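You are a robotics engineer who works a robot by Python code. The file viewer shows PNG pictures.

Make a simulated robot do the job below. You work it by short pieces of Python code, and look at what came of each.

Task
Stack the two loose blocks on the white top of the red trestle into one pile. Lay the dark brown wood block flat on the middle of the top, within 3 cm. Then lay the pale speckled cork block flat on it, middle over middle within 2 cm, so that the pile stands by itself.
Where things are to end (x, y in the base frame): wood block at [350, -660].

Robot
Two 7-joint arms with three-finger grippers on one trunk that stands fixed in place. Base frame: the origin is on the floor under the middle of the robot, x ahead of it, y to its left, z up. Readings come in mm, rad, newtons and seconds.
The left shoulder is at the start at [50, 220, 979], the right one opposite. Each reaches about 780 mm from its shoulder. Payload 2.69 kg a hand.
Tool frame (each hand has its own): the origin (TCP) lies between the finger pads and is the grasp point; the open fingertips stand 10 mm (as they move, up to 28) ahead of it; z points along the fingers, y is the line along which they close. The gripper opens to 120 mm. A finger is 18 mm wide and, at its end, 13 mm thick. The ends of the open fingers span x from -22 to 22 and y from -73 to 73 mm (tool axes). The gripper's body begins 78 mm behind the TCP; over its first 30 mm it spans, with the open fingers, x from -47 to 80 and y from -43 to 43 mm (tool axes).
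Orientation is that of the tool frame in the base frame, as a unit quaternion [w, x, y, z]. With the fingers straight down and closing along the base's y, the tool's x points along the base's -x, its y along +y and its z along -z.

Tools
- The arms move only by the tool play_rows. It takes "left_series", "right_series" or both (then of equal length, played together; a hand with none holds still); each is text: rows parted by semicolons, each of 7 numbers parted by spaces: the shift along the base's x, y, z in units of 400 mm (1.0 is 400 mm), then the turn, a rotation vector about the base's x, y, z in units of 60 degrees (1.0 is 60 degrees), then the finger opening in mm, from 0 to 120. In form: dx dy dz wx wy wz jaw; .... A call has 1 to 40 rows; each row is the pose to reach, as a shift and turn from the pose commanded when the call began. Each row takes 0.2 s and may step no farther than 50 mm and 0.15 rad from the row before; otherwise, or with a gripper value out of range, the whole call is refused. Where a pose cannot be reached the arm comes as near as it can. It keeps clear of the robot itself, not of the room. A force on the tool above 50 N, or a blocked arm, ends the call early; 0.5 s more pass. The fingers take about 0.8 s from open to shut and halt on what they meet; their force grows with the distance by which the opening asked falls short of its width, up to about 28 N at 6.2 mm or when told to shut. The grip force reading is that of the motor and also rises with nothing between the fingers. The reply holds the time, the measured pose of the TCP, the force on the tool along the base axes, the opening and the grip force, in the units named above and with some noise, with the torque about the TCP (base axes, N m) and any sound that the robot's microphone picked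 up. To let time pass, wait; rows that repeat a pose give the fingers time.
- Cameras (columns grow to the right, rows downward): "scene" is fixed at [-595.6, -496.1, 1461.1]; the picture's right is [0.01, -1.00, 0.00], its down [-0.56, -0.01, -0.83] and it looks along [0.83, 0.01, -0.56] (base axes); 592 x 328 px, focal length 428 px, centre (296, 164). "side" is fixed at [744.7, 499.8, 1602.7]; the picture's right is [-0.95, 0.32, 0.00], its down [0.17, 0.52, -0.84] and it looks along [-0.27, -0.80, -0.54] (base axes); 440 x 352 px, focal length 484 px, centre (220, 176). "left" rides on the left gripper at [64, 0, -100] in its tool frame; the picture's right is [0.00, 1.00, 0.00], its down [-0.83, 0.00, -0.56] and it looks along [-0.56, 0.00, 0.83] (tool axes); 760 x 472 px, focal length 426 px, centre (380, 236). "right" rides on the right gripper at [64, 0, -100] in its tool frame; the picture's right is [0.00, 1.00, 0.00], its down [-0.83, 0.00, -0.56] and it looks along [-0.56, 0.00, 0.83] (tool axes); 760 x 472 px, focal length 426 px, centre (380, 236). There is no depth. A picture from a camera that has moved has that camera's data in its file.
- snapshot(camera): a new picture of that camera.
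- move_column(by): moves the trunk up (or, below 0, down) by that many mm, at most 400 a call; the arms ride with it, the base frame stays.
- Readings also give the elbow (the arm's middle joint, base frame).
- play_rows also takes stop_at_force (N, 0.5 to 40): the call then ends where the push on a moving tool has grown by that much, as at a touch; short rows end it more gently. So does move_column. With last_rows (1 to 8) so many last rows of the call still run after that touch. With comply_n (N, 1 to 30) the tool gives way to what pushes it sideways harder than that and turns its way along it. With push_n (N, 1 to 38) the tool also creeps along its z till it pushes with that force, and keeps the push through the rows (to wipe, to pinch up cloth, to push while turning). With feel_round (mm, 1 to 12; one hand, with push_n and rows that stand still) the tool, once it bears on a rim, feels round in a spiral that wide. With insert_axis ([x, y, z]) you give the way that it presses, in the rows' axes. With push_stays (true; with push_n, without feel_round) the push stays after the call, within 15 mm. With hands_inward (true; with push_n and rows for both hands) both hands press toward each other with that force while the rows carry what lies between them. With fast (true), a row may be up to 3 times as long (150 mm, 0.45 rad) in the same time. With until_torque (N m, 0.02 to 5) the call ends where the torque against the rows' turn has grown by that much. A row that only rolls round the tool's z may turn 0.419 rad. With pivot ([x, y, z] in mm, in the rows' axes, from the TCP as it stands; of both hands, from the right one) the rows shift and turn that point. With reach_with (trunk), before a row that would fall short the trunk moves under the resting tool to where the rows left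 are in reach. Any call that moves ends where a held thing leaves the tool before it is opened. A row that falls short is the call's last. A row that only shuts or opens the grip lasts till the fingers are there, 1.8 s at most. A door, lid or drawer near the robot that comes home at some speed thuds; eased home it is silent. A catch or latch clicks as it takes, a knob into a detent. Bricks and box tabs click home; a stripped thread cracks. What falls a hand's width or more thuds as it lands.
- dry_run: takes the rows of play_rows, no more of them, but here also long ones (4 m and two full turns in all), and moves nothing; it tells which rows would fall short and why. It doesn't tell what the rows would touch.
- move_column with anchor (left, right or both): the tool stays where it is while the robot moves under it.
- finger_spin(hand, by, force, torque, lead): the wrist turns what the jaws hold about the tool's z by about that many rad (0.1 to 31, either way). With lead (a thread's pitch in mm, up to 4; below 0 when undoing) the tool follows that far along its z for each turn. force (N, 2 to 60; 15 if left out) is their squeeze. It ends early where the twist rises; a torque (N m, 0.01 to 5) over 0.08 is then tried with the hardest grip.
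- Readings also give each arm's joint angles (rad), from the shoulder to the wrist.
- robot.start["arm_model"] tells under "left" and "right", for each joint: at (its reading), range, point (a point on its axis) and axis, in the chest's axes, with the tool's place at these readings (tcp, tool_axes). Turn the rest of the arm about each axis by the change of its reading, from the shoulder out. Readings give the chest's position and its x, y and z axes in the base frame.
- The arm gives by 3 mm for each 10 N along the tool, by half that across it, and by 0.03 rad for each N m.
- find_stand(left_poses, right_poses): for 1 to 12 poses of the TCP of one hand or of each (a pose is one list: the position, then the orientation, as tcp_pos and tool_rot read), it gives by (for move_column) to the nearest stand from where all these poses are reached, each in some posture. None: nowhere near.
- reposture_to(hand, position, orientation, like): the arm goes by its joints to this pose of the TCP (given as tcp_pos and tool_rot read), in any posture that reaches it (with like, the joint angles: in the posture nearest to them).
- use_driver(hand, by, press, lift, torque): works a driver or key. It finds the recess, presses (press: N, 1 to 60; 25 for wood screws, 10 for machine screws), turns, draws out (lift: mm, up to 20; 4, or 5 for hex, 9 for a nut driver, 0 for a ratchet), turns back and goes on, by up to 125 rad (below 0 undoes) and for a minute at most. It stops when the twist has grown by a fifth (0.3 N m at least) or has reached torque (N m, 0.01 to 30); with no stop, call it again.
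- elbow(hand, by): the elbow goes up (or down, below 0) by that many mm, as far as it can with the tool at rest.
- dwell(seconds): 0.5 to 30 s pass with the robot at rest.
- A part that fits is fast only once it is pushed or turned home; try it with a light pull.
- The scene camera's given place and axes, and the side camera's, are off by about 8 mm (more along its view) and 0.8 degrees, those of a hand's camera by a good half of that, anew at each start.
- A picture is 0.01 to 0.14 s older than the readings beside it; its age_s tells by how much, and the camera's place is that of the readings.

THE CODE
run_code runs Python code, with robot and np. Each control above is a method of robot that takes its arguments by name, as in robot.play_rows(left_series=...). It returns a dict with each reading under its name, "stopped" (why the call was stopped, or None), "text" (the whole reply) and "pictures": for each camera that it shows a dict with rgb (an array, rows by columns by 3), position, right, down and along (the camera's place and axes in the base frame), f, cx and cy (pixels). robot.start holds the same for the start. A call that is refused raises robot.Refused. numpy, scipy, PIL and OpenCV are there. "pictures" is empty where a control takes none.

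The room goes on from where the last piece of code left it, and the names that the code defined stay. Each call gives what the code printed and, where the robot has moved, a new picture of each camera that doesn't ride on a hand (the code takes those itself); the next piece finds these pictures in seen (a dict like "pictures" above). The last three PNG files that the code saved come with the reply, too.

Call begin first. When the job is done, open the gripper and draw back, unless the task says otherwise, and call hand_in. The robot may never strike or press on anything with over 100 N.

Request:
begin()

```text
The code runs in /workdir/runs/start0.
time: 0.0
left_tcp_pos: [341.6, -36.2, 1069.2]
left_tool_rot: [0.0, 0.0, 1.0, 0.0]
left_contact_force: [-0.4, 0.2, 1.4]
left_wrist_torque: [0.0, 0.01, 0.03]
left_grip_width: 120.2
left_gripper_force: 0.0
left_joint angles: [2.96, 0.009, 1.374, 1.178, -0.635, -1.78, 1.175]
left_elbow: [222.4, 194.8, 1211.3]
right_tcp_pos: [340.4, -397.3, 1008.8]
right_tool_rot: [0.0, 0.0, 1.0, 0.0]
right_contact_force: [0.2, -0.2, -0.3]
right_wrist_torque: [0.01, 0.02, 0.0]
right_grip_width: 120.1
right_gripper_force: 0.0
right_joint angles: [2.96, -0.323, -1.276, 1.653, 0.693, -1.581, -1.196]
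right_elbow: [224.6, -157.3, 1205.7]
trunk travel left (down, up): [-350.0, 88.0]
chest position: [32.5, 0.0, 988.3]
chest axes: [[0.9009, 0.0, -0.4339], [0.0, 1.0, 0.0], [0.4339, 0.0, 0.9009]]
at 0 s; pictures: scene, side
```

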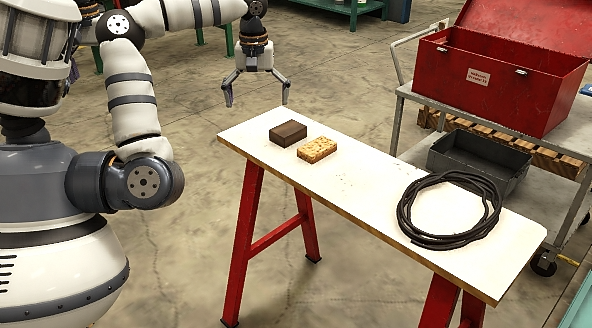

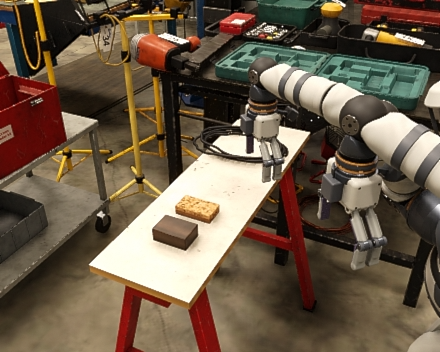

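```python
from PIL import Image
import json
print(robot.start.keys())
print(robot.start["arm_model"])
def save(p,name,s=1):
    im=Image.fromarray(p['rgb'])
    if s!=1: im=im.resize((int(im.width*s),int(im.height*s)),Image.LANCZOS)
    im.save(name)
P0=robot.start['pictures']
for k,v in P0.items(): print(k,{a:b for a,b in v.items() if a!='rgb'})
r=robot.snapshot(camera='right')
print(r['text'])
pr0=r['pictures']['right']
print({a:b for a,b in pr0.items() if a!='rgb'})
save(P0['scene'],'scene.png',2.5);save(P0['side'],'side.png',3);save(pr0,'r.png',1.5)
```

```text
dict_keys(['stopped', 'text', 'time', 'left_tcp_pos', 'left_tool_rot', 'left_contact_force', 'left_wrist_torque', 'left_grip_width', 'left_gripper_force', 'left_joint angles', 'left_elbow', 'right_tcp_pos', 'right_tool_rot', 'right_contact_force', 'right_wrist_torque', 'right_grip_width', 'right_gripper_force', 'right_joint angles', 'right_elbow', 'trunk travel left (down, up)', 'chest position', 'chest axes', 'pictures', 'arm_model'])
{'left': {'at': [2.96008, 0.00942, 1.3734, 1.17792, -0.63478, -1.78111, 1.1753], 'range': [[-1.15192, 2.96706], [-0.40143, 2.56563], [-2.56563, 2.56563], [0.03491, 2.51327], [-2.86234, 2.86234], [-2.00713, 2.00713], [-3.00197, 3.00197]], 'point': [[20.0, 154.2, 0.0], [20.0, 220.2, 0.0], [35.8, 221.0, 85.9], [78.1, 195.2, 285.7], [102.1, 128.5, 342.0], [147.6, -36.4, 406.4], [171.5, -36.4, 356.8]], 'axis': [[0.0, -1.0, 0.0], [-0.9836, 0.0, 0.1806], [-0.1806, -0.0095, -0.9835], [0.9641, 0.1962, -0.1789], [-0.2489, 0.9022, -0.3523], [-0.8311, -0.3858, -0.4006], [-0.4344, 0.0005, 0.9007]], 'slides': [False, False, False, False, False, False, False], 'tcp': [243.4, -36.5, 207.8], 'tool_axes': [[-0.9007, -0.0006, -0.4344], [-0.0003, 1.0, -0.0007], [0.4344, -0.0005, -0.9007]]}, 'right':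 {'at': [2.96008, -0.32236, -1.27601, 1.65213, 0.69272, -1.58162, -1.19555], 'range': [[-1.15192, 2.96706], [-0.40143, 2.56563], [-2.56563, 2.56563], [0.03491, 2.51327], [-2.86234, 2.86234], [-2.00713, 2.00713], [-3.00197, 3.00197]], 'point': [[20.0, -154.2, 0.0], [20.0, -220.2, 0.0], [35.0, -192.5, 81.5], [79.5, -153.7, 278.6], [113.1, -226.8, 320.0], [172.6, -396.9, 350.9], [196.5, -396.9, 301.4]], 'axis': [[0.0, -1.0, 0.0], [0.9836, 0.0, -0.1806], [0.1713, 0.3168, 0.9329], [0.9245, 0.2756, -0.2634], [0.3255, -0.9303, 0.1691], [-0.8381, -0.3667, -0.4039], [0.4342, -0.0001, -0.9008]], 'slides': [False, False, False, False, False, False, False], 'tcp': [268.3, -396.9, 152.4], 'tool_axes': [[-0.9008, -0.0002, -0.4342], [-0.0002, 1.0, -0.0002], [0.4342, -0.0001, -0.9008]]}}
scene {'position': array([-595.6, -496.1, 1461.1]), 'right': array([ 0.01, -1.  ,  0.  ]), 'down': array([-0.56  , -0.0056, -0.8285]), 'along': array([ 0.8284,  0.0082, -0.56  ]), 'f': 428.5, 'cx': 296.0, 'cy': 164.0, 'age_s': 0.02}
right {'position': array([ 277.2, -396.5, 1108.8]), 'right': array([-6.1e-03,  1.0e+00, -2.0e-04]), 'down': array([0.8309, 0.0052, 0.5565]), 'along': array([ 0.5565,  0.0032, -0.8309]), 'f': 426.2, 'cx': 380.0, 'cy': 236.0, 'age_s': 0.034}
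left {'position': array([ 276.4,  -35.9, 1169.4]), 'right': array([3.6e-03, 1.0e+00, 1.0e-04]), 'down': array([ 0.8301, -0.003 ,  0.5575]), 'along': array([ 0.5575, -0.002 , -0.8301]), 'f': 426.2, 'cx': 380.0, 'cy': 236.0, 'age_s': 0.041}
side {'position': array([ 744.7,  499.8, 1602.7]), 'right': array([-0.9473,  0.3203,  0.    ]), 'down': array([ 0.1742,  0.5151, -0.8393]), 'along': array([-0.2688, -0.7951, -0.5437]), 'f': 483.6, 'cx': 220.0, 'cy': 176.0, 'age_s': 0.045}
taken
{'position': array([ 277.2, -396.5, 1108.8]), 'right': array([-6.1e-03,  1.0e+00, -2.0e-04]), 'down': array([0.8309, 0.0052, 0.5565]), 'along': array([ 0.5565,  0.0032, -0.8309]), 'f': 426.2, 'cx': 380.0, 'cy': 236.0, 'age_s': 0.034}
at 0 s; pictures: scene.png, side.png, r.png
```

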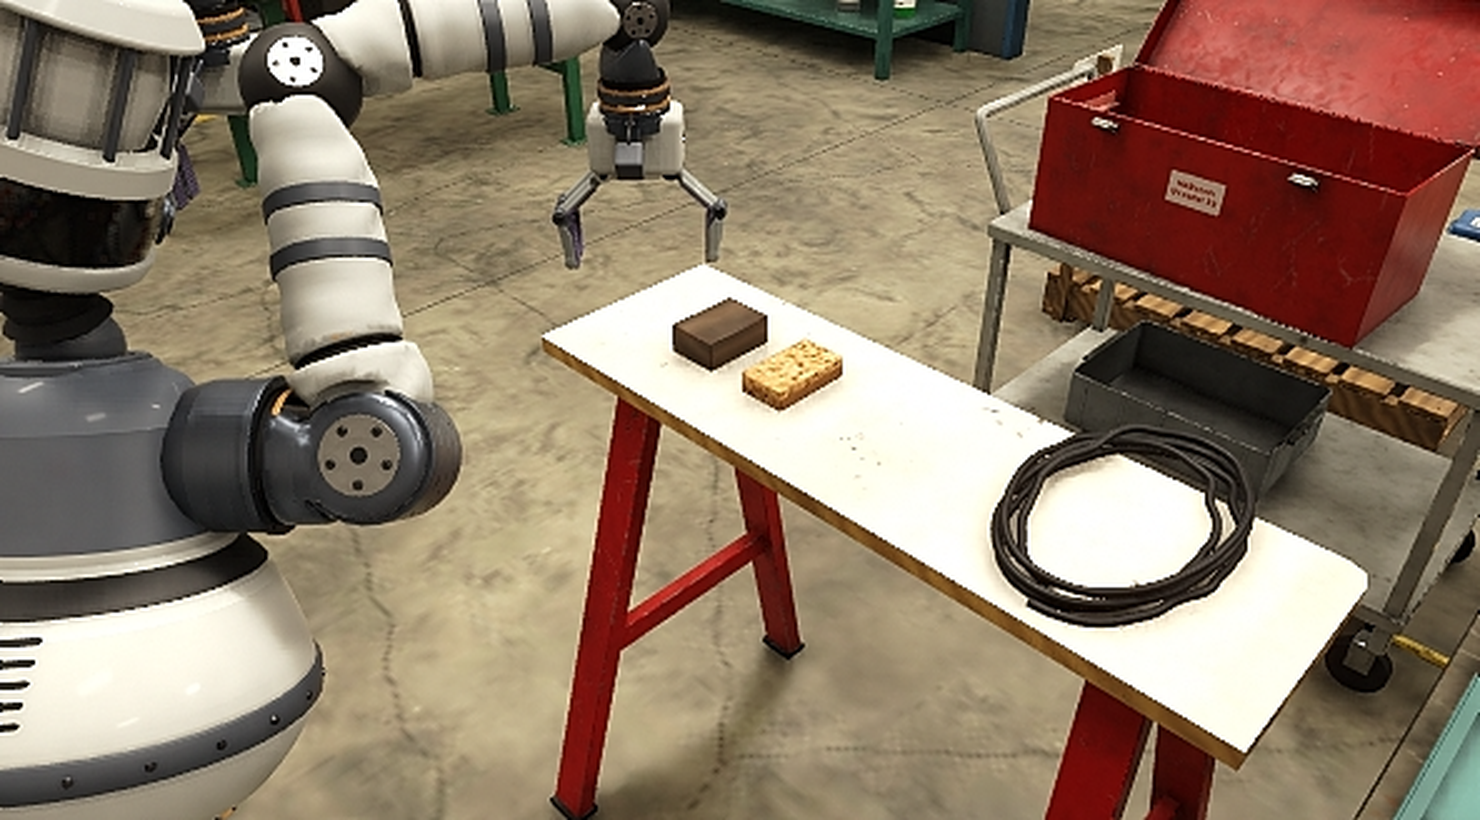

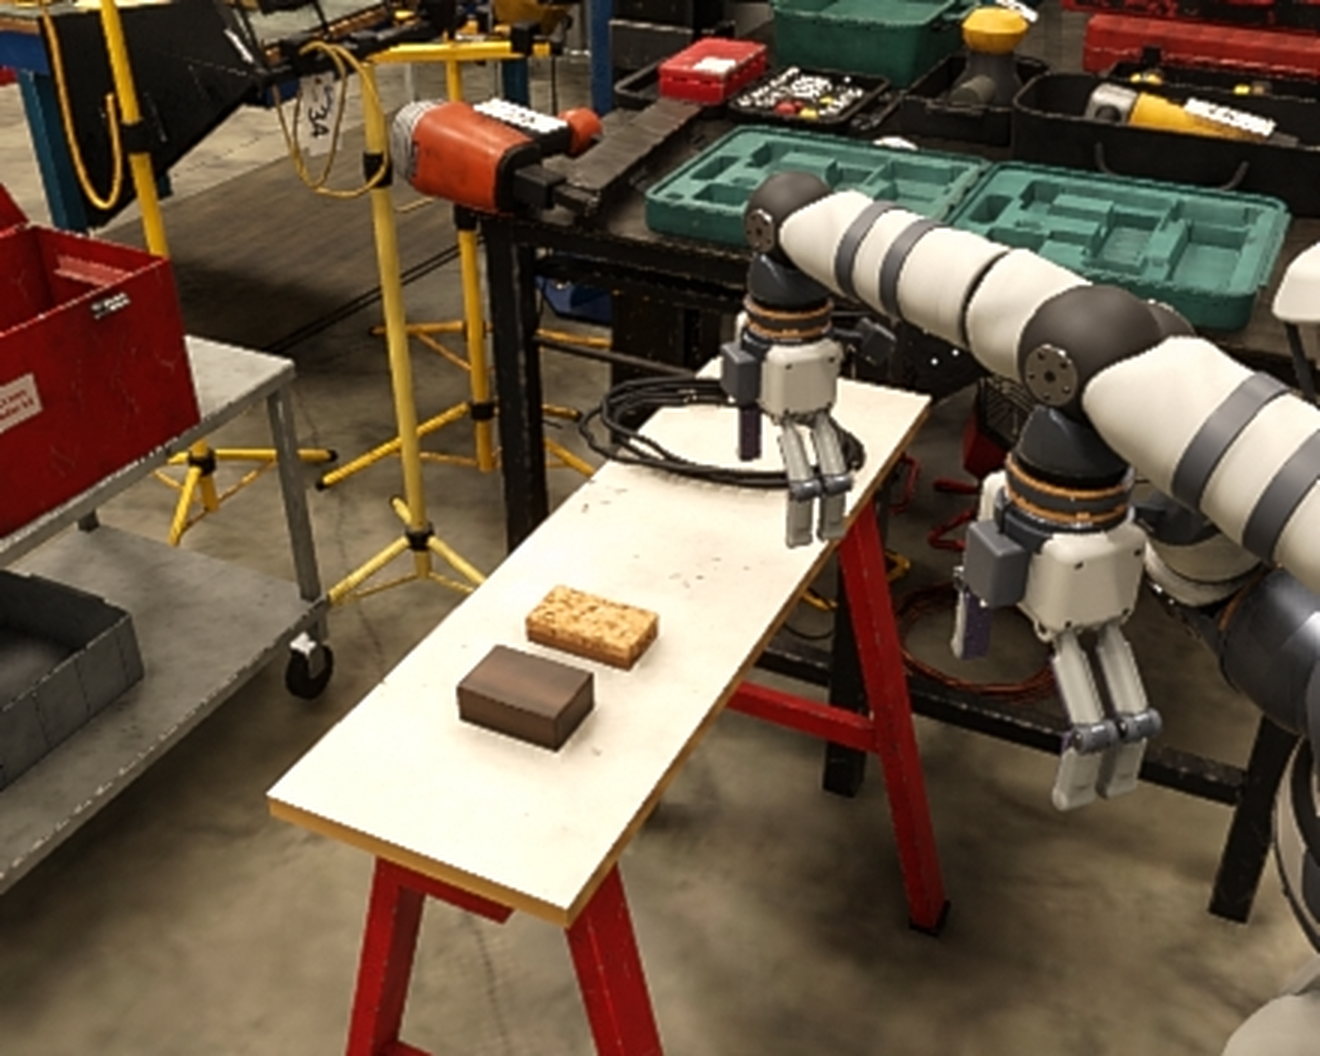

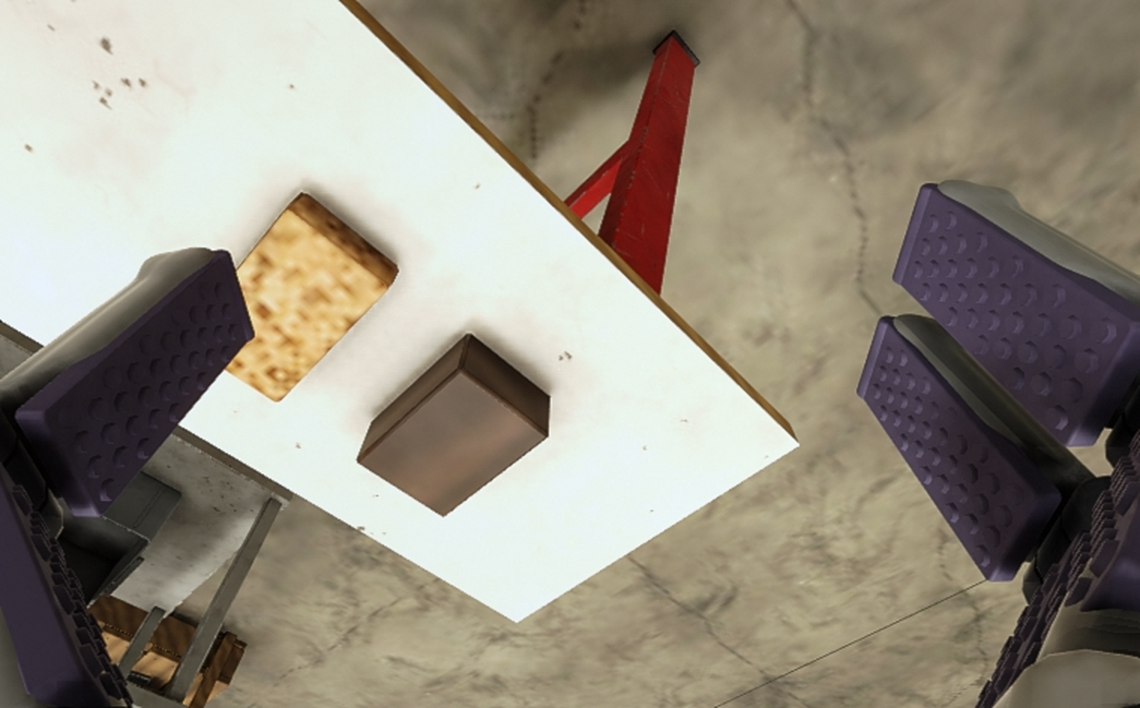

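```python
def ray(p,u,v,s=1):
    u=u/s;v=v/s
    d=p['along']+p['right']*(u-p['cx'])/p['f']+p['down']*(v-p['cy'])/p['f']
    return np.array(p['position'],float),d/np.linalg.norm(d)
def tri(rays):
    A=np.zeros((3,3));b=np.zeros(3)
    for o,d in rays:
        M=np.eye(3)-np.outer(d,d);A+=M;b+=M@o
    x=np.linalg.solve(A,b)
    return x.round(1),[round(float(np.linalg.norm(np.cross(x-o,d))),1) for o,d in rays]
def onz(r,z):
    o,d=r; return (o+d*(z-o[2])/d[2]).round(1)
def proj(p,X):
    d=np.array(X,float)-p['position']; z=d@p['along']
    return np.array([p['cx']+p['f']*(d@p['right'])/z,p['cy']+p['f']*(d@p['down'])/z])
sc=lambda u,v:ray(P0['scene'],u,v,2.5)
sd=lambda u,v:ray(P0['side'],u,v,3)
rr=lambda u,v:ray(pr0,u,v,1.5)
print('A',tri([sc(542,338),sd(567,910),rr(799,444)]))
print('B',tri([sc(706,264),sd(268,795),rr(517,622)]))
print('C',tri([sc(1245,753),sd(930,396)]))
print('wood')
print(tri([sc(672,326),sd(556,714),rr(549,435)]))
print(tri([sc(711,344),sd(594,673),rr(462,370)]))
print(tri([sc(768,316),sd(497,645),rr(358,461)]))
print(tri([sc(730,298),sd(457,686),rr(444,516)]))
print('cork')
print(tri([sc(742,374),sd(630,647),rr(390,287)]))
print(tri([sc(780,393),sd(658,614),rr(287,208)]))
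print(tri([sc(805,339),sd(526,617),rr(279,402)]))
print(tri([sc(843,357),sd(557,585)]))
```

```text
A (array([ 571.1, -235.4,  778.6]), [1.5, 2.3, 2.2])
B (array([ 769.6, -434.6,  782. ]), [3.7, 6.7, 4.4])
C (array([ -62.6, -874.2,  785. ]), [2.9, 2.9])
wood
(array([ 529.8, -405. ,  820.3]), [2.5, 0.9, 2.8])
(array([ 484.1, -452.1,  819.5]), [4.0, 3.7, 3.6])
(array([ 553.6, -520.7,  818.5]), [4.4, 4.7, 5.0])
(array([ 600.1, -473.2,  819.3]), [3.5, 3.9, 4.1])
cork
(array([ 438.7, -488.9,  808.2]), [2.8, 2.4, 2.9])
(array([ 397.2, -531.6,  807.9]), [4.4, 4.5, 5.1])
(array([ 515.7, -564.4,  809. ]), [3.8, 4.0, 4.3])
(array([ 477. , -603.9,  808.5]), [3.3, 3.3])
at 0 s; pictures: none, as the robot has not moved
```

```python
from scipy.spatial.transform import Rotation as R
def q2R(q): return R.from_quat([q[1],q[2],q[3],q[0]])
def R2q(r):
    q=r.as_quat(); return [q[3],q[0],q[1],q[2]]
RD=q2R([0,0,1,0])
def Ryaw(deg): return R.from_euler('z',deg,degrees=True)*RD
last=robot.start
cmd={'p':np.array(last['right_tcp_pos'],float),'R':q2R(last['right_tool_rot']),'jaw':120}
def mkrows(p,Rt,jaw,step=30,astep=0.1,hold=1,ease=True):
    dp=np.array(p,float)-cmd['p']; rv=(Rt*cmd['R'].inv()).as_rotvec()
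    k=1.6 if ease else 1
    n=int(max(1,np.ceil(k*np.linalg.norm(dp)/step),np.ceil(k*np.linalg.norm(rv)/astep)))
    rows=[]
    for i in list(range(1,n+1))+[n]*hold:
        t=i/n
        if ease: t=0.5-0.5*np.cos(np.pi*t)
        rows.append(' '.join('%.5f'%x for x in list(dp*t/400)+list(rv*t/(np.pi/3)))+' %.1f'%jaw)
    return '; '.join(rows)
def show(r):
    print('stopped',r['stopped'],'| t',r['time'],'pos',r['right_tcp_pos'],'rot',r['right_tool_rot'],'F',r['right_contact_force'],'T',r['right_wrist_torque'],'w',r['right_grip_width'],'gf',r['right_gripper_force'],'j',r['right_joint angles'],'elb',r['right_elbow'])
def go(p,Rt=None,jaw=None,step=40,astep=0.12,hold=1,ease=True,**kw):
    global last
    Rt=cmd['R'] if Rt is None else Rt
    jaw=cmd['jaw'] if jaw is None else jaw
    r=robot.play_rows(right_series=mkrows(p,Rt,jaw,step,astep,hold,ease),**kw)
    last=r; show(r)
    if r['stopped']:
        cmd['p']=np.array(r['right_tcp_pos'],float); cmd['R']=q2R(r['right_tool_rot']); print(r['text'])
    else:
        cmd['p']=np.array(p,float); cmd['R']=Rt
    cmd['jaw']=jaw
    return r
def snap(name=None,s=1.5):
    p=robot.snapshot(camera='right')['pictures']['right']
    if name: save(p,name,s)
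    return p
print(robot.dry_run(right_series=mkrows([530,-451,930],Ryaw(-45),120))['text'])
print(robot.find_stand(right_poses=[[542,-463,800]+R2q(Ryaw(-45)),[350,-660,800]+R2q(Ryaw(-45)),[350,-660,950]+R2q(Ryaw(-45)),[457,-547,795]+R2q(Ryaw(-45))])['text'])
```

```text
every row is in reach
by: None
at 0 s; pictures: scene, side
```

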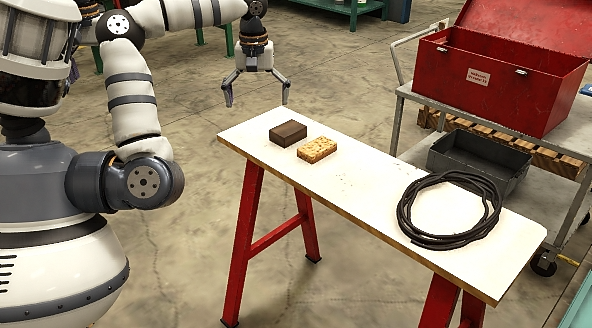

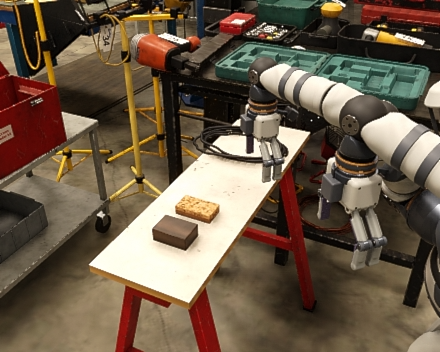

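```python
def longrows(lst):
    rows=[]
    for p,Rt in lst:
        dp=np.array(p,float)-cmd['p']; rv=(Rt*cmd['R'].inv()).as_rotvec()
        rows.append(' '.join('%.5f'%x for x in list(dp/400)+list(rv/(np.pi/3)))+' 120')
    return '; '.join(rows)
for p in ([542,-463,800],[542,-463,900],[350,-660,800],[350,-660,900],[350,-660,950],[457,-547,795]):
    for yaw in (-45,135):
        print(p,yaw,robot.find_stand(right_poses=[list(p)+[float(x) for x in R2q(Ryaw(yaw))]])['text'])
    print('   ',robot.dry_run(right_series=longrows([(p,Ryaw(-45))]))['text'])
```

```text
[542, -463, 800] -45 by: None
[542, -463, 800] 135 by: None
    every row is in reach
[542, -463, 900] -45 by: None
[542, -463, 900] 135 by: None
    right hand would fall short: row 1 (row 1: the arm is stretched; short by 7.0 mm and 0.017 rad; no clear posture reaches the last pose from here; it does with the tool turned by [0.0, -0.262, 0.0] rad about the base axes; with reach_with the robot looks for a place from which the rows are in reach)
[350, -660, 800] -45 by: 0.0
[350, -660, 800] 135 by: 0.0
    every row is in reach
[350, -660, 900] -45 by: None
[350, -660, 900] 135 by: None
    every row is in reach
[350, -660, 950] -45 by: None
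[350, -660, 950] 135 by: None
    right hand would fall short: row 1 (row 1: the arm is stretched; short by 6.0 mm and 0.017 rad; another posture of the arm reaches the last pose; with reach_with the robot looks for a place from which the rows are in reach)
[457, -547, 795] -45 by: 0.0
[457, -547, 795] 135 by: 0.0
    every row is in reach
at 0 s; pictures: scene, side
```

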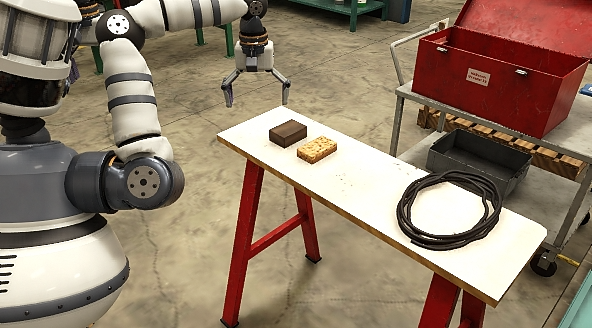

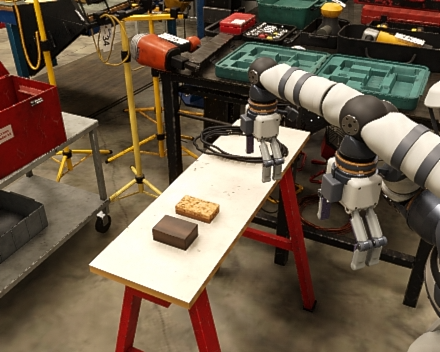

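```python
def Rg(yaw,tilt=10): return Ryaw(yaw)*R.from_euler('y',-tilt,degrees=True)
print(Rg(-45).as_matrix().round(3))
for p in ([542,-463,800],[542,-463,880],[350,-660,800],[350,-660,900],[457,-547,795],[457,-547,900]):
    print(p,robot.dry_run(right_series=longrows([(p,Rg(-45))]))['text'])
print(robot.dry_run(right_series=mkrows([520,-441,915],Rg(-45),120))['text'])
go([520,-441,915],Rg(-45),hold=2)
p1=snap('r.png')
```

```text
[[-0.696  0.707  0.123]
 [ 0.696  0.707 -0.123]
 [-0.174 -0.    -0.985]]
[542, -463, 800] every row is in reach
[542, -463, 880] every row is in reach
[350, -660, 800] every row is in reach
[350, -660, 900] every row is in reach
[457, -547, 795] every row is in reach
[457, -547, 900] every row is in reach
every row is in reach
stopped None | t 2.8 pos [519.8, -441.0, 913.5] rot [0.081, 0.382, 0.92, -0.036] F [-0.5, 0.5, 0.0] T [0.01, 0.0, 0.02] w 120.1 gf 0.1 j [2.503, -0.122, -1.293, 1.117, 1.075, -1.429, -0.152] elb [312.1, -211.0, 1105.4]
at 3 s; pictures: scene, side, r.png
```

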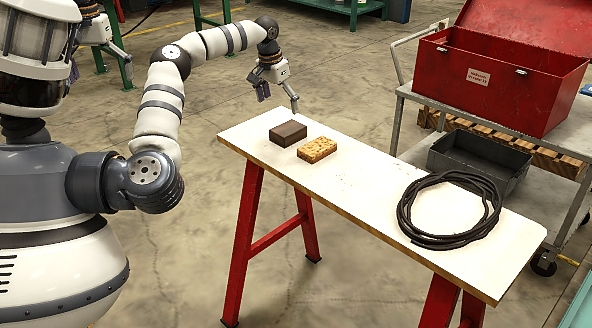

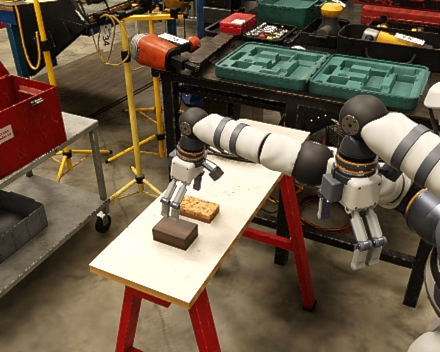

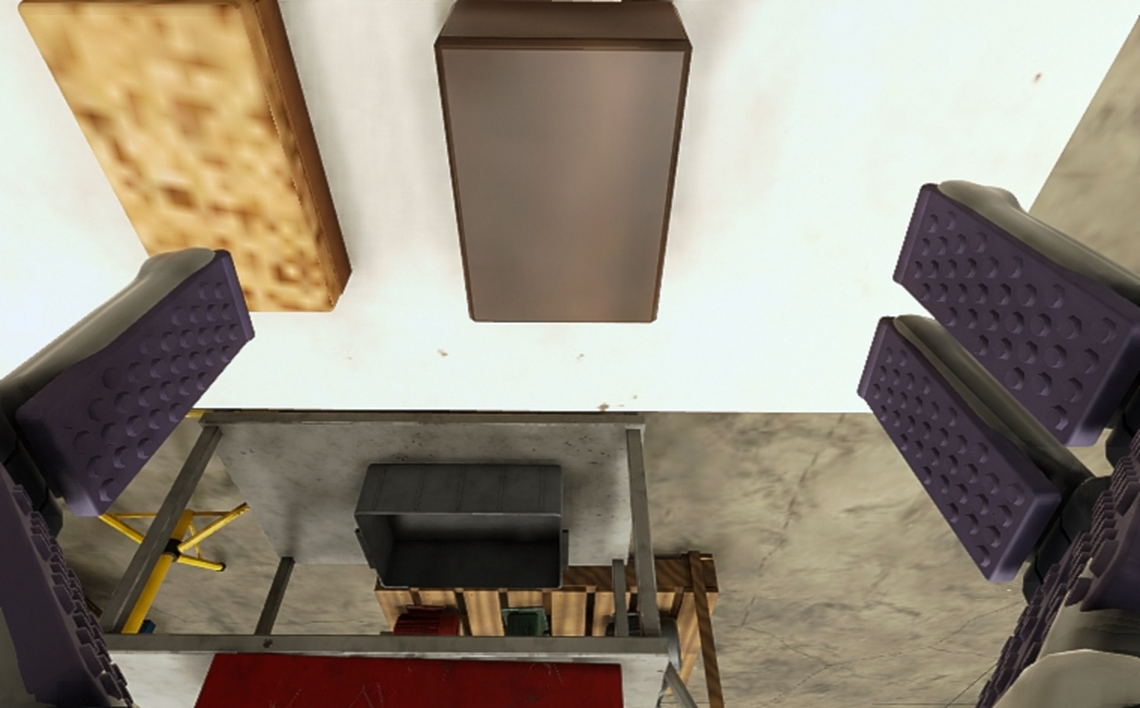

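```python
r1=lambda u,v:ray(p1,u,v,1.5)
W=[tri([r1(691,47),rr(549,435)]),tri([r1(436,45),rr(462,370)]),tri([r1(470,321),rr(358,461)]),tri([r1(657,322),rr(444,516)])]
for w in W: print(w)
for z in (816,819,822):
    c=np.array([onz(r1(*uv),z) for uv in [(691,47),(436,45),(470,321),(657,322)]])
    print(z,c.mean(0),[round(float(np.linalg.norm(c[i]-c[(i+1)%4])),1) for i in range(4)],np.degrees(np.arctan2(*(c[2]+c[3]-c[0]-c[1])[[1,0]])))
print('bottom',tri([r1(672,1),rr(550,398)]),tri([r1(457,1),rr(469,334)]))
print('cork',tri([r1(333,311),rr(279,402)]),tri([r1(19,4),rr(287,208)]), tri([r1(252,2),rr(390,287)]))
print([onz(r1(*uv),808) for uv in [(333,311),(19,4),(252,2)]])
# jaw centre in the picture
print(proj(p1,last['right_tcp_pos'])*1.5)
```

```text
(array([ 527.3, -404.5,  820.6]), [3.1, 3.1])
(array([ 479.4, -452.1,  821.1]), [2.8, 2.8])
(array([ 549.4, -523.3,  818.2]), [2.5, 2.5])
(array([ 604.5, -476.7,  812. ]), [3.0, 3.0])
816 [ 538.8 -461.7  816. ] [69.6, 99.5, 71.1, 99.3] -45.16300320038338
819 [ 537.525 -460.425  819.   ] [68.4, 97.9, 70.0, 97.7] -45.16571401229384
822 [ 536.325 -459.15   822.   ] [67.3, 96.2, 68.8, 96.0] -45.189650655523785
bottom (array([ 524. , -404.3,  789.3]), [3.4, 3.4]) (array([ 479.6, -452.2,  783.3]), [3.8, 3.8])
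cork (array([ 513.3, -567.3,  806.1]), [2.5, 2.5]) (array([ 392.5, -532.6,  805.4]), [3.4, 3.4]) (array([ 437.8, -488.5,  801.8]), [4.3, 4.3])
[array([ 511.4, -562.4,  808. ]), array([ 393. , -526.6,  808. ]), array([ 437.7, -480.8,  808. ])]
[563.96712855 349.2380486 ]
at 3 s; pictures: none, as the robot has not moved
```

```python
go(cmd['p'],jaw=66,hold=3)
pa=snap('a.png')
go([530,-453,870],jaw=96,hold=3)
pb=snap('b.png')
```

```text
stopped None | t 4.5 pos [519.8, -440.9, 913.9] rot [0.081, 0.382, 0.92, -0.036] F [-0.4, -0.1, -0.2] T [-0.02, 0.0, -0.01] w 66.1 gf 0.1 j [2.505, -0.122, -1.293, 1.117, 1.073, -1.429, -0.152] elb [312.1, -211.0, 1105.4]
stopped None | t 5.6 pos [529.4, -451.7, 871.4] rot [0.081, 0.382, 0.92, -0.036] F [-0.1, -0.1, 1.6] T [-0.02, 0.01, 0.02] w 95.9 gf 0.0 j [2.431, -0.08, -1.244, 1.089, 1.096, -1.346, -0.147] elb [321.9, -224.0, 1087.2]
at 6 s; pictures: scene, side, a.png, b.png
```

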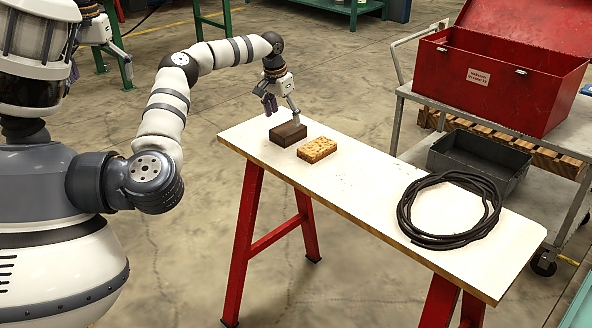

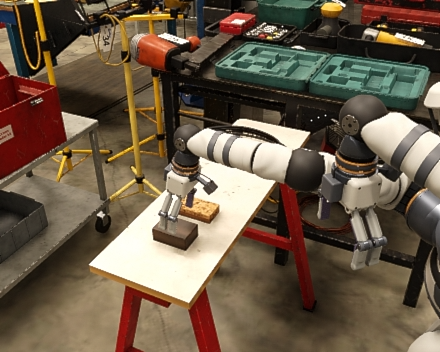

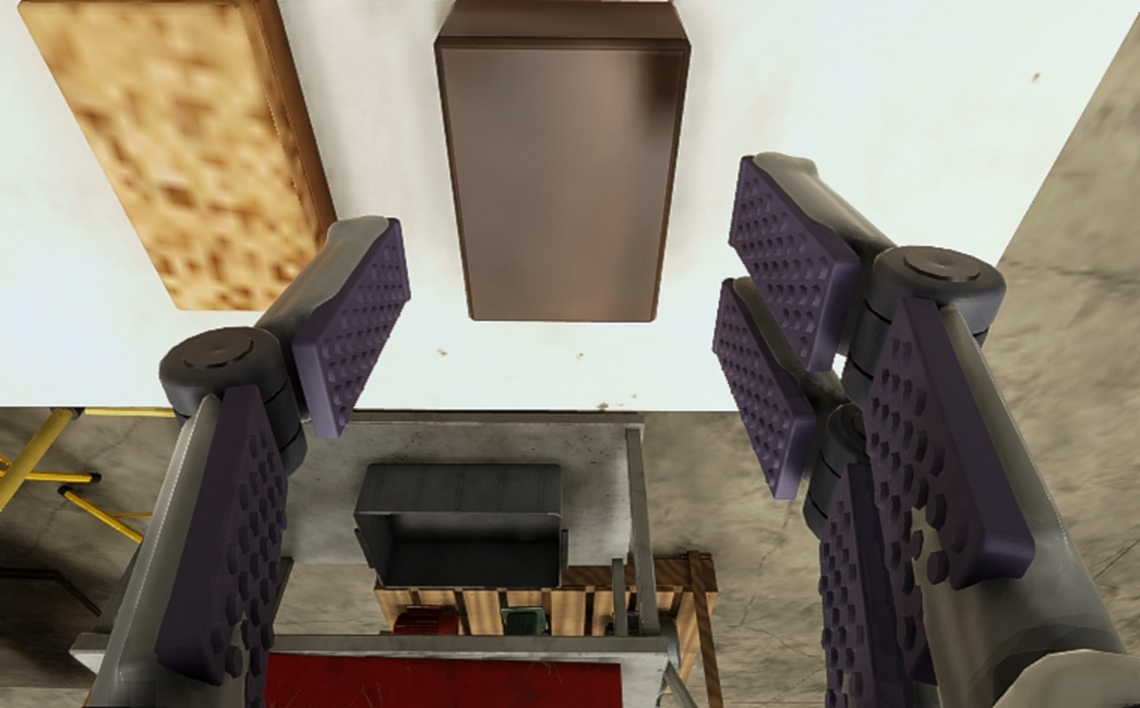

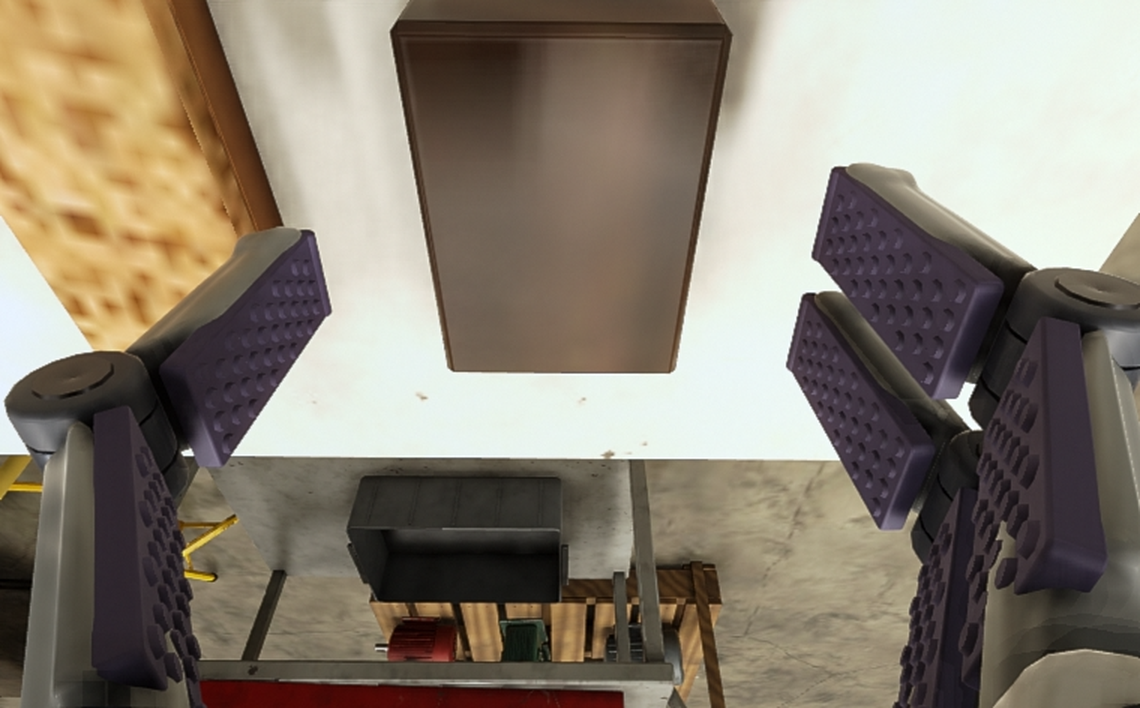

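```python
rb=lambda u,v:ray(pb,u,v,1.5)
print(tri([r1(691,47),rb(732,35)]),tri([r1(436,45),rb(391,33)]),tri([r1(470,321),rb(450,371)]),tri([r1(657,322),rb(675,373)]))
for z in (816,819,822):
    c=np.array([onz(rb(*uv),z) for uv in [(732,35),(391,33),(450,371),(675,373)]])
    print(z,c.mean(0),[round(float(np.linalg.norm(c[i]-c[(i+1)%4])),1) for i in range(4)],np.degrees(np.arctan2(*(c[2]+c[3]-c[0]-c[1])[[1,0]])))
print('spots',tri([r1(442,352),rb(421,397)]),tri([r1(603,406),rb(608,454)]),tri([r1(580,356),rb(582,400),rr(376,495)]))
go([538,-460.5,845],hold=1)
go([538,-460.5,814],hold=2,step=15,stop_at_force=6)
pc=snap('c.png')
```

```text
(array([ 532.3, -403.2,  806. ]), [0.3, 0.3]) (array([ 477.5, -443.5,  837.9]), [0.7, 0.7]) (array([ 542.6, -512.5,  828.7]), [0.2, 0.2]) (array([ 592.2, -468.2,  824.9]), [0.8, 0.8])
816 [ 539.025 -463.425  816.   ] [71.0, 100.2, 71.4, 100.5] -45.08075509735477
819 [ 537.65 -462.    819.  ] [69.6, 98.1, 69.9, 98.4] -45.12374879140645
822 [ 536.275 -460.525  822.   ] [68.1, 95.9, 68.4, 96.3] -45.08432043877723
spots (array([ 558.2, -556. ,  801. ]), [0.2, 0.2]) (array([ 639.9, -537.3,  792.2]), [0.6, 0.6]) (array([ 620.2, -533.7,  777.6]), [2.5, 0.9, 3.3])
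stopped None | t 6.7 pos [535.7, -459.3, 845.5] rot [0.081, 0.382, 0.92, -0.036] F [0.5, 0.9, 0.0] T [0.0, 0.02, 0.01] w 95.9 gf 0.1 j [2.356, -0.056, -1.267, 1.056, 1.161, -1.328, -0.152] elb [330.8, -229.1, 1069.6]
stopped None | t 8.5 pos [538.5, -460.0, 813.6] rot [0.081, 0.382, 0.92, -0.036] F [0.0, -0.7, -0.2] T [-0.01, -0.03, 0.01] w 95.9 gf 0.1 j [2.313, -0.052, -1.229, 1.073, 1.18, -1.265, -0.161] elb [331.3, -231.2, 1056.2]
at 9 s; pictures: scene, side, c.png
```

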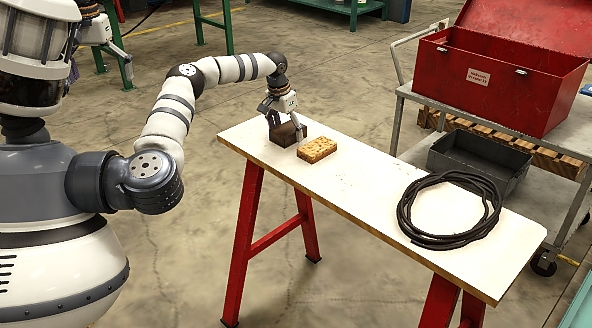

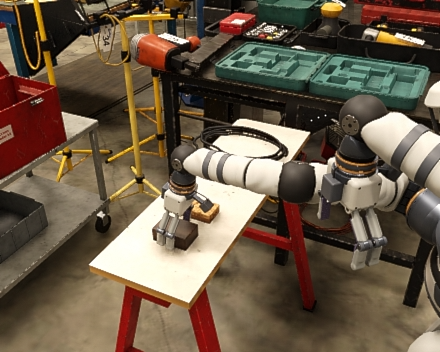

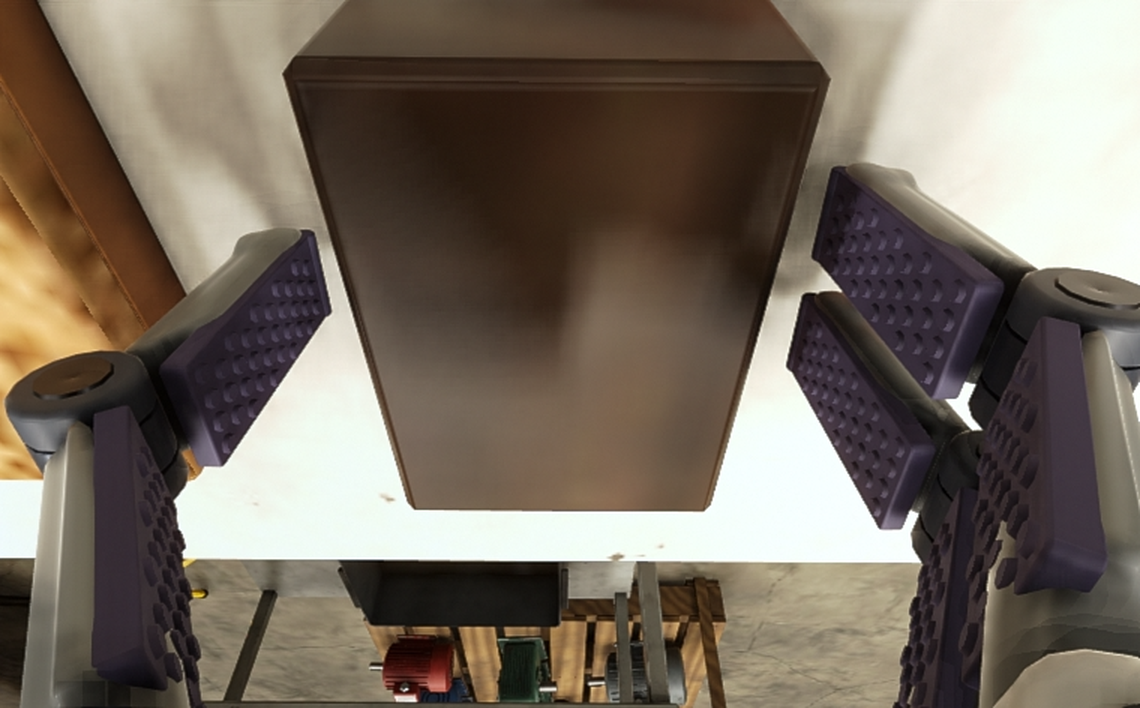

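```python
rc=lambda u,v:ray(pc,u,v,1.5)
print(tri([r1(691,47),rc(829,77)]),tri([r1(436,45),rc(284,74)]),tri([r1(470,321),rc(411,508)]),tri([r1(657,322),rc(709,510)]))
go([537.8,-461,813.5],jaw=78,hold=2)
go(cmd['p'],jaw=58,hold=4)
pd_=snap('d.png')
```

```text
(array([ 528.4, -402. ,  816.2]), [0.1, 0.1]) (array([ 478.5, -448.4,  823.1]), [0.1, 0.1]) (array([ 546.3, -518.2,  821.1]), [0.0, 0.0]) (array([ 595.5, -470.2,  820.4]), [0.6, 0.6])
stopped None | t 9.9 pos [538.5, -460.1, 813.6] rot [0.081, 0.382, 0.92, -0.036] F [0.6, -0.1, 0.3] T [-0.01, -0.01, 0.01] w 78.2 gf 0.1 j [2.313, -0.052, -1.227, 1.073, 1.178, -1.264, -0.161] elb [331.3, -231.2, 1056.2]
stopped None | t 11.5 pos [538.5, -460.1, 813.8] rot [0.081, 0.382, 0.92, -0.036] F [0.1, -0.7, 0.5] T [0.09, 0.1, -0.01] w 70.1 gf 28.3 j [2.314, -0.052, -1.227, 1.073, 1.18, -1.264, -0.162] elb [333.9, -232.0, 1056.6]
at 12 s; pictures: scene, side, d.png
```

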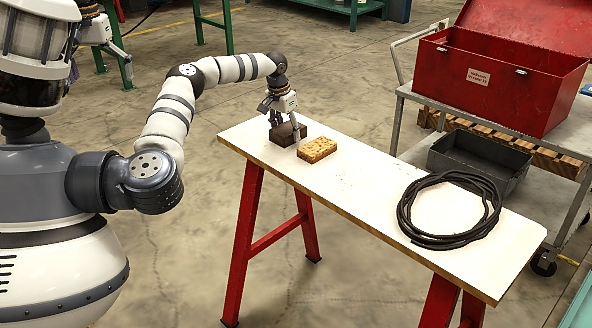

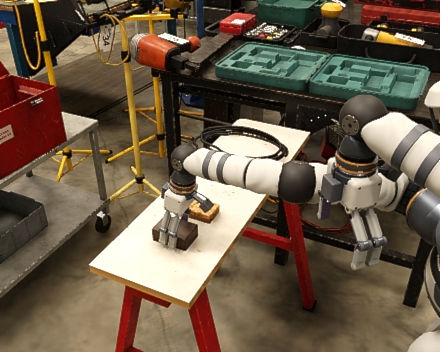

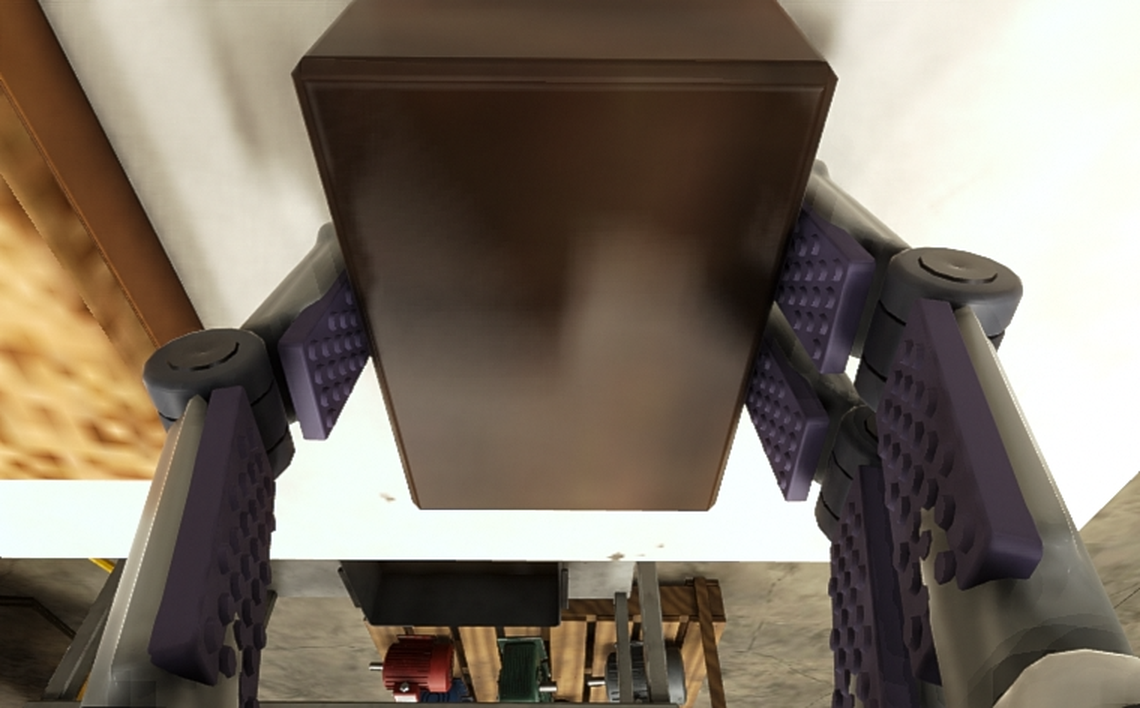

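```python
go([535,-459,840],step=15,hold=1)
go([525,-455,885],step=25,hold=3)
pe=snap('e.png')
print(robot.dry_run(right_series=mkrows([350,-660,880],cmd['R'],58))['text'])
```

```text
stopped None | t 12.5 pos [534.9, -458.1, 840.5] rot [0.081, 0.382, 0.92, -0.036] F [-0.3, 0.1, -0.7] T [0.01, 0.01, -0.01] w 70.1 gf 28.3 j [2.367, -0.061, -1.241, 1.08, 1.145, -1.304, -0.159] elb [327.7, -230.3, 1067.5]
stopped None | t 13.8 pos [523.7, -454.7, 884.1] rot [0.08, 0.382, 0.92, -0.035] F [-0.5, 0.7, -1.4] T [0.01, -0.01, 0.02] w 70.1 gf 27.3 j [2.456, -0.08, -1.262, 1.096, 1.087, -1.374, -0.159] elb [319.9, -224.3, 1094.4]
every row is in reach
at 14 s; pictures: scene, side, e.png
```

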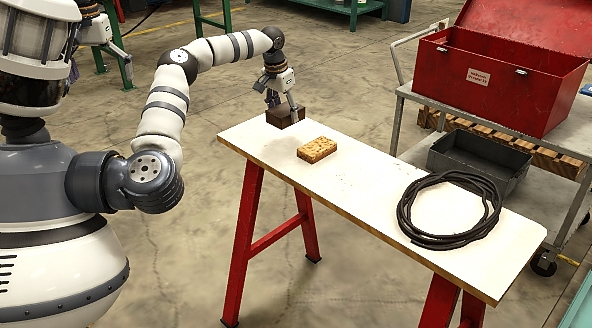

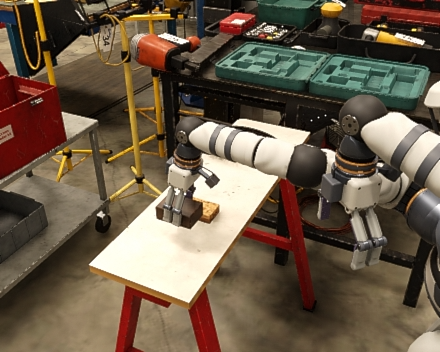

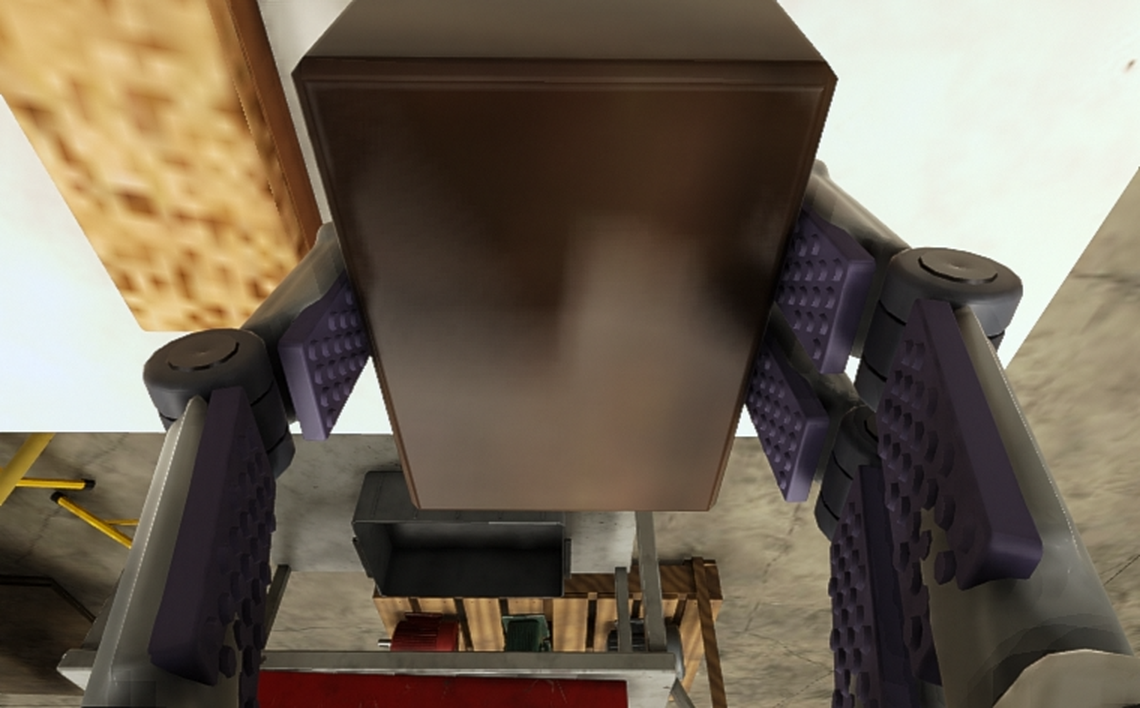

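```python
for uv in [(992,535),(1005,485),(1040,452),(1085,432),(1130,428)]:
    x=onz(sc(*uv),792); print(x,np.linalg.norm(x[:2]-[350,-660]).round())
go([351,-659,880],step=35,hold=2)
pf=snap('f.png')
```

```text
[ 184.3 -728.1  792. ] 179.0
[ 261.5 -755.5  792. ] 130.0
[ 318.3 -803.3  792. ] 147.0
[ 355.4 -860.2  792. ] 200.0
[ 363.5 -911.1  792. ] 251.0
stopped stopped in row 12 (right hand): the held thing left the tool; the commanded pose is now the measured one | t 16.5 pos [375.4, -631.5, 881.3] rot [0.081, 0.382, 0.92, -0.033] F [0.7, -0.1, 0.6] T [0.02, -0.01, 0.04] w 57.9 gf 0.1 j [2.585, 0.346, -1.356, 1.147, 1.021, -1.311, -0.628] elb [277.2, -343.7, 1113.5]
time: 16.5
left_tcp_pos: [342.9, -35.8, 1070.0]
left_tool_rot: [0.0, 0.0, 1.0, -0.001]
left_contact_force: [1.0, 0.1, -0.2]
left_wrist_torque: [0.0, 0.0, -0.01]
left_grip_width: 120.2
left_gripper_force: 0.1
left_joint angles: [2.965, 0.007, 1.374, 1.171, -0.634, -1.787, 1.173]
left_elbow: [225.0, 194.5, 1211.3]
right_tcp_pos: [375.4, -631.5, 881.3]
right_tool_rot: [0.081, 0.382, 0.92, -0.033]
right_contact_force: [0.7, -0.1, 0.6]
right_wrist_torque: [0.02, -0.01, 0.04]
right_grip_width: 57.9
right_gripper_force: 0.1
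right_joint angles: [2.585, 0.346, -1.356, 1.147, 1.021, -1.311, -0.628]
right_elbow: [277.2, -343.7, 1113.5]
right joints allow a turn about the tool's z of: [3.665, -2.618]
trunk travel left (down, up): [-348.0, 90.0]
chest position: [33.4, -0.1, 987.1]
chest axes: [[0.8992, -0.0004, -0.4376], [0.0002, 1.0, -0.0006], [0.4376, 0.0004, 0.8992]]
stopped in row 12 (right hand): the held thing left the tool; the commanded pose is now the measured one
at 17 s; pictures: scene, side, f.png
```

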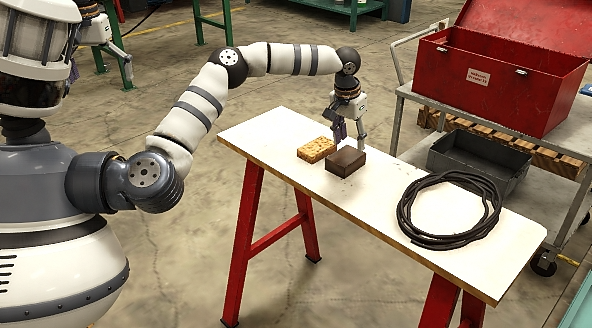

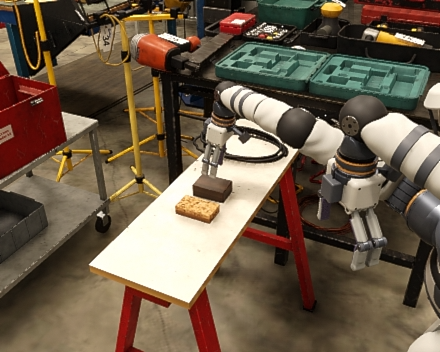

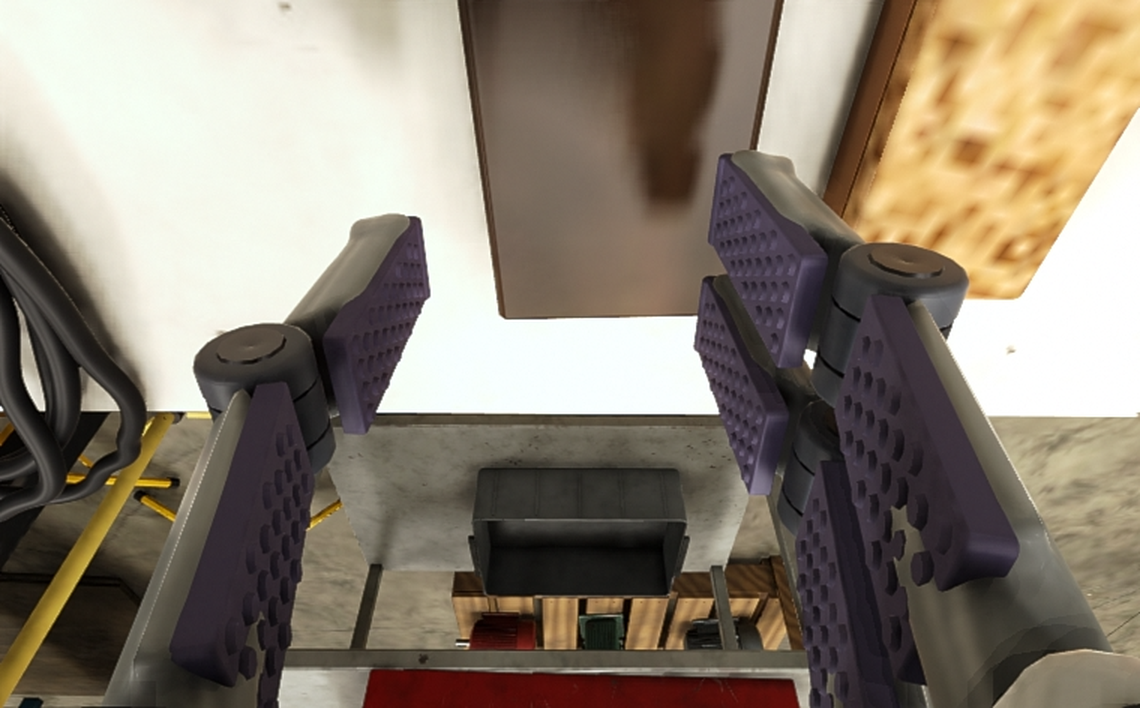

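```python
go([345,-590,925],Rg(-45),jaw=120,hold=2)
pg=snap('g.png')
S=robot.snapshot(camera='scene')['pictures']['scene']; D=robot.snapshot(camera='side')['pictures']['side']
def crop(p,box,s,name):
    im=Image.fromarray(p['rgb']).crop(box); im.resize((im.width*s,im.height*s),Image.LANCZOS).save(name)
crop(S,(270,100,420,210),8,'sc.png');crop(D,(150,140,280,240),8,'sd.png')
```

```text
stopped None | t 17.8 pos [344.8, -592.3, 925.6] rot [0.08, 0.382, 0.92, -0.033] F [0.3, -0.3, -0.1] T [0.02, 0.0, 0.0] w 119.8 gf 0.0 j [2.704, 0.176, -1.436, 1.388, 0.977, -1.342, -0.716] elb [272.0, -300.3, 1152.0]
at 18 s; pictures: scene, side, g.png, sc.png, sd.png
```

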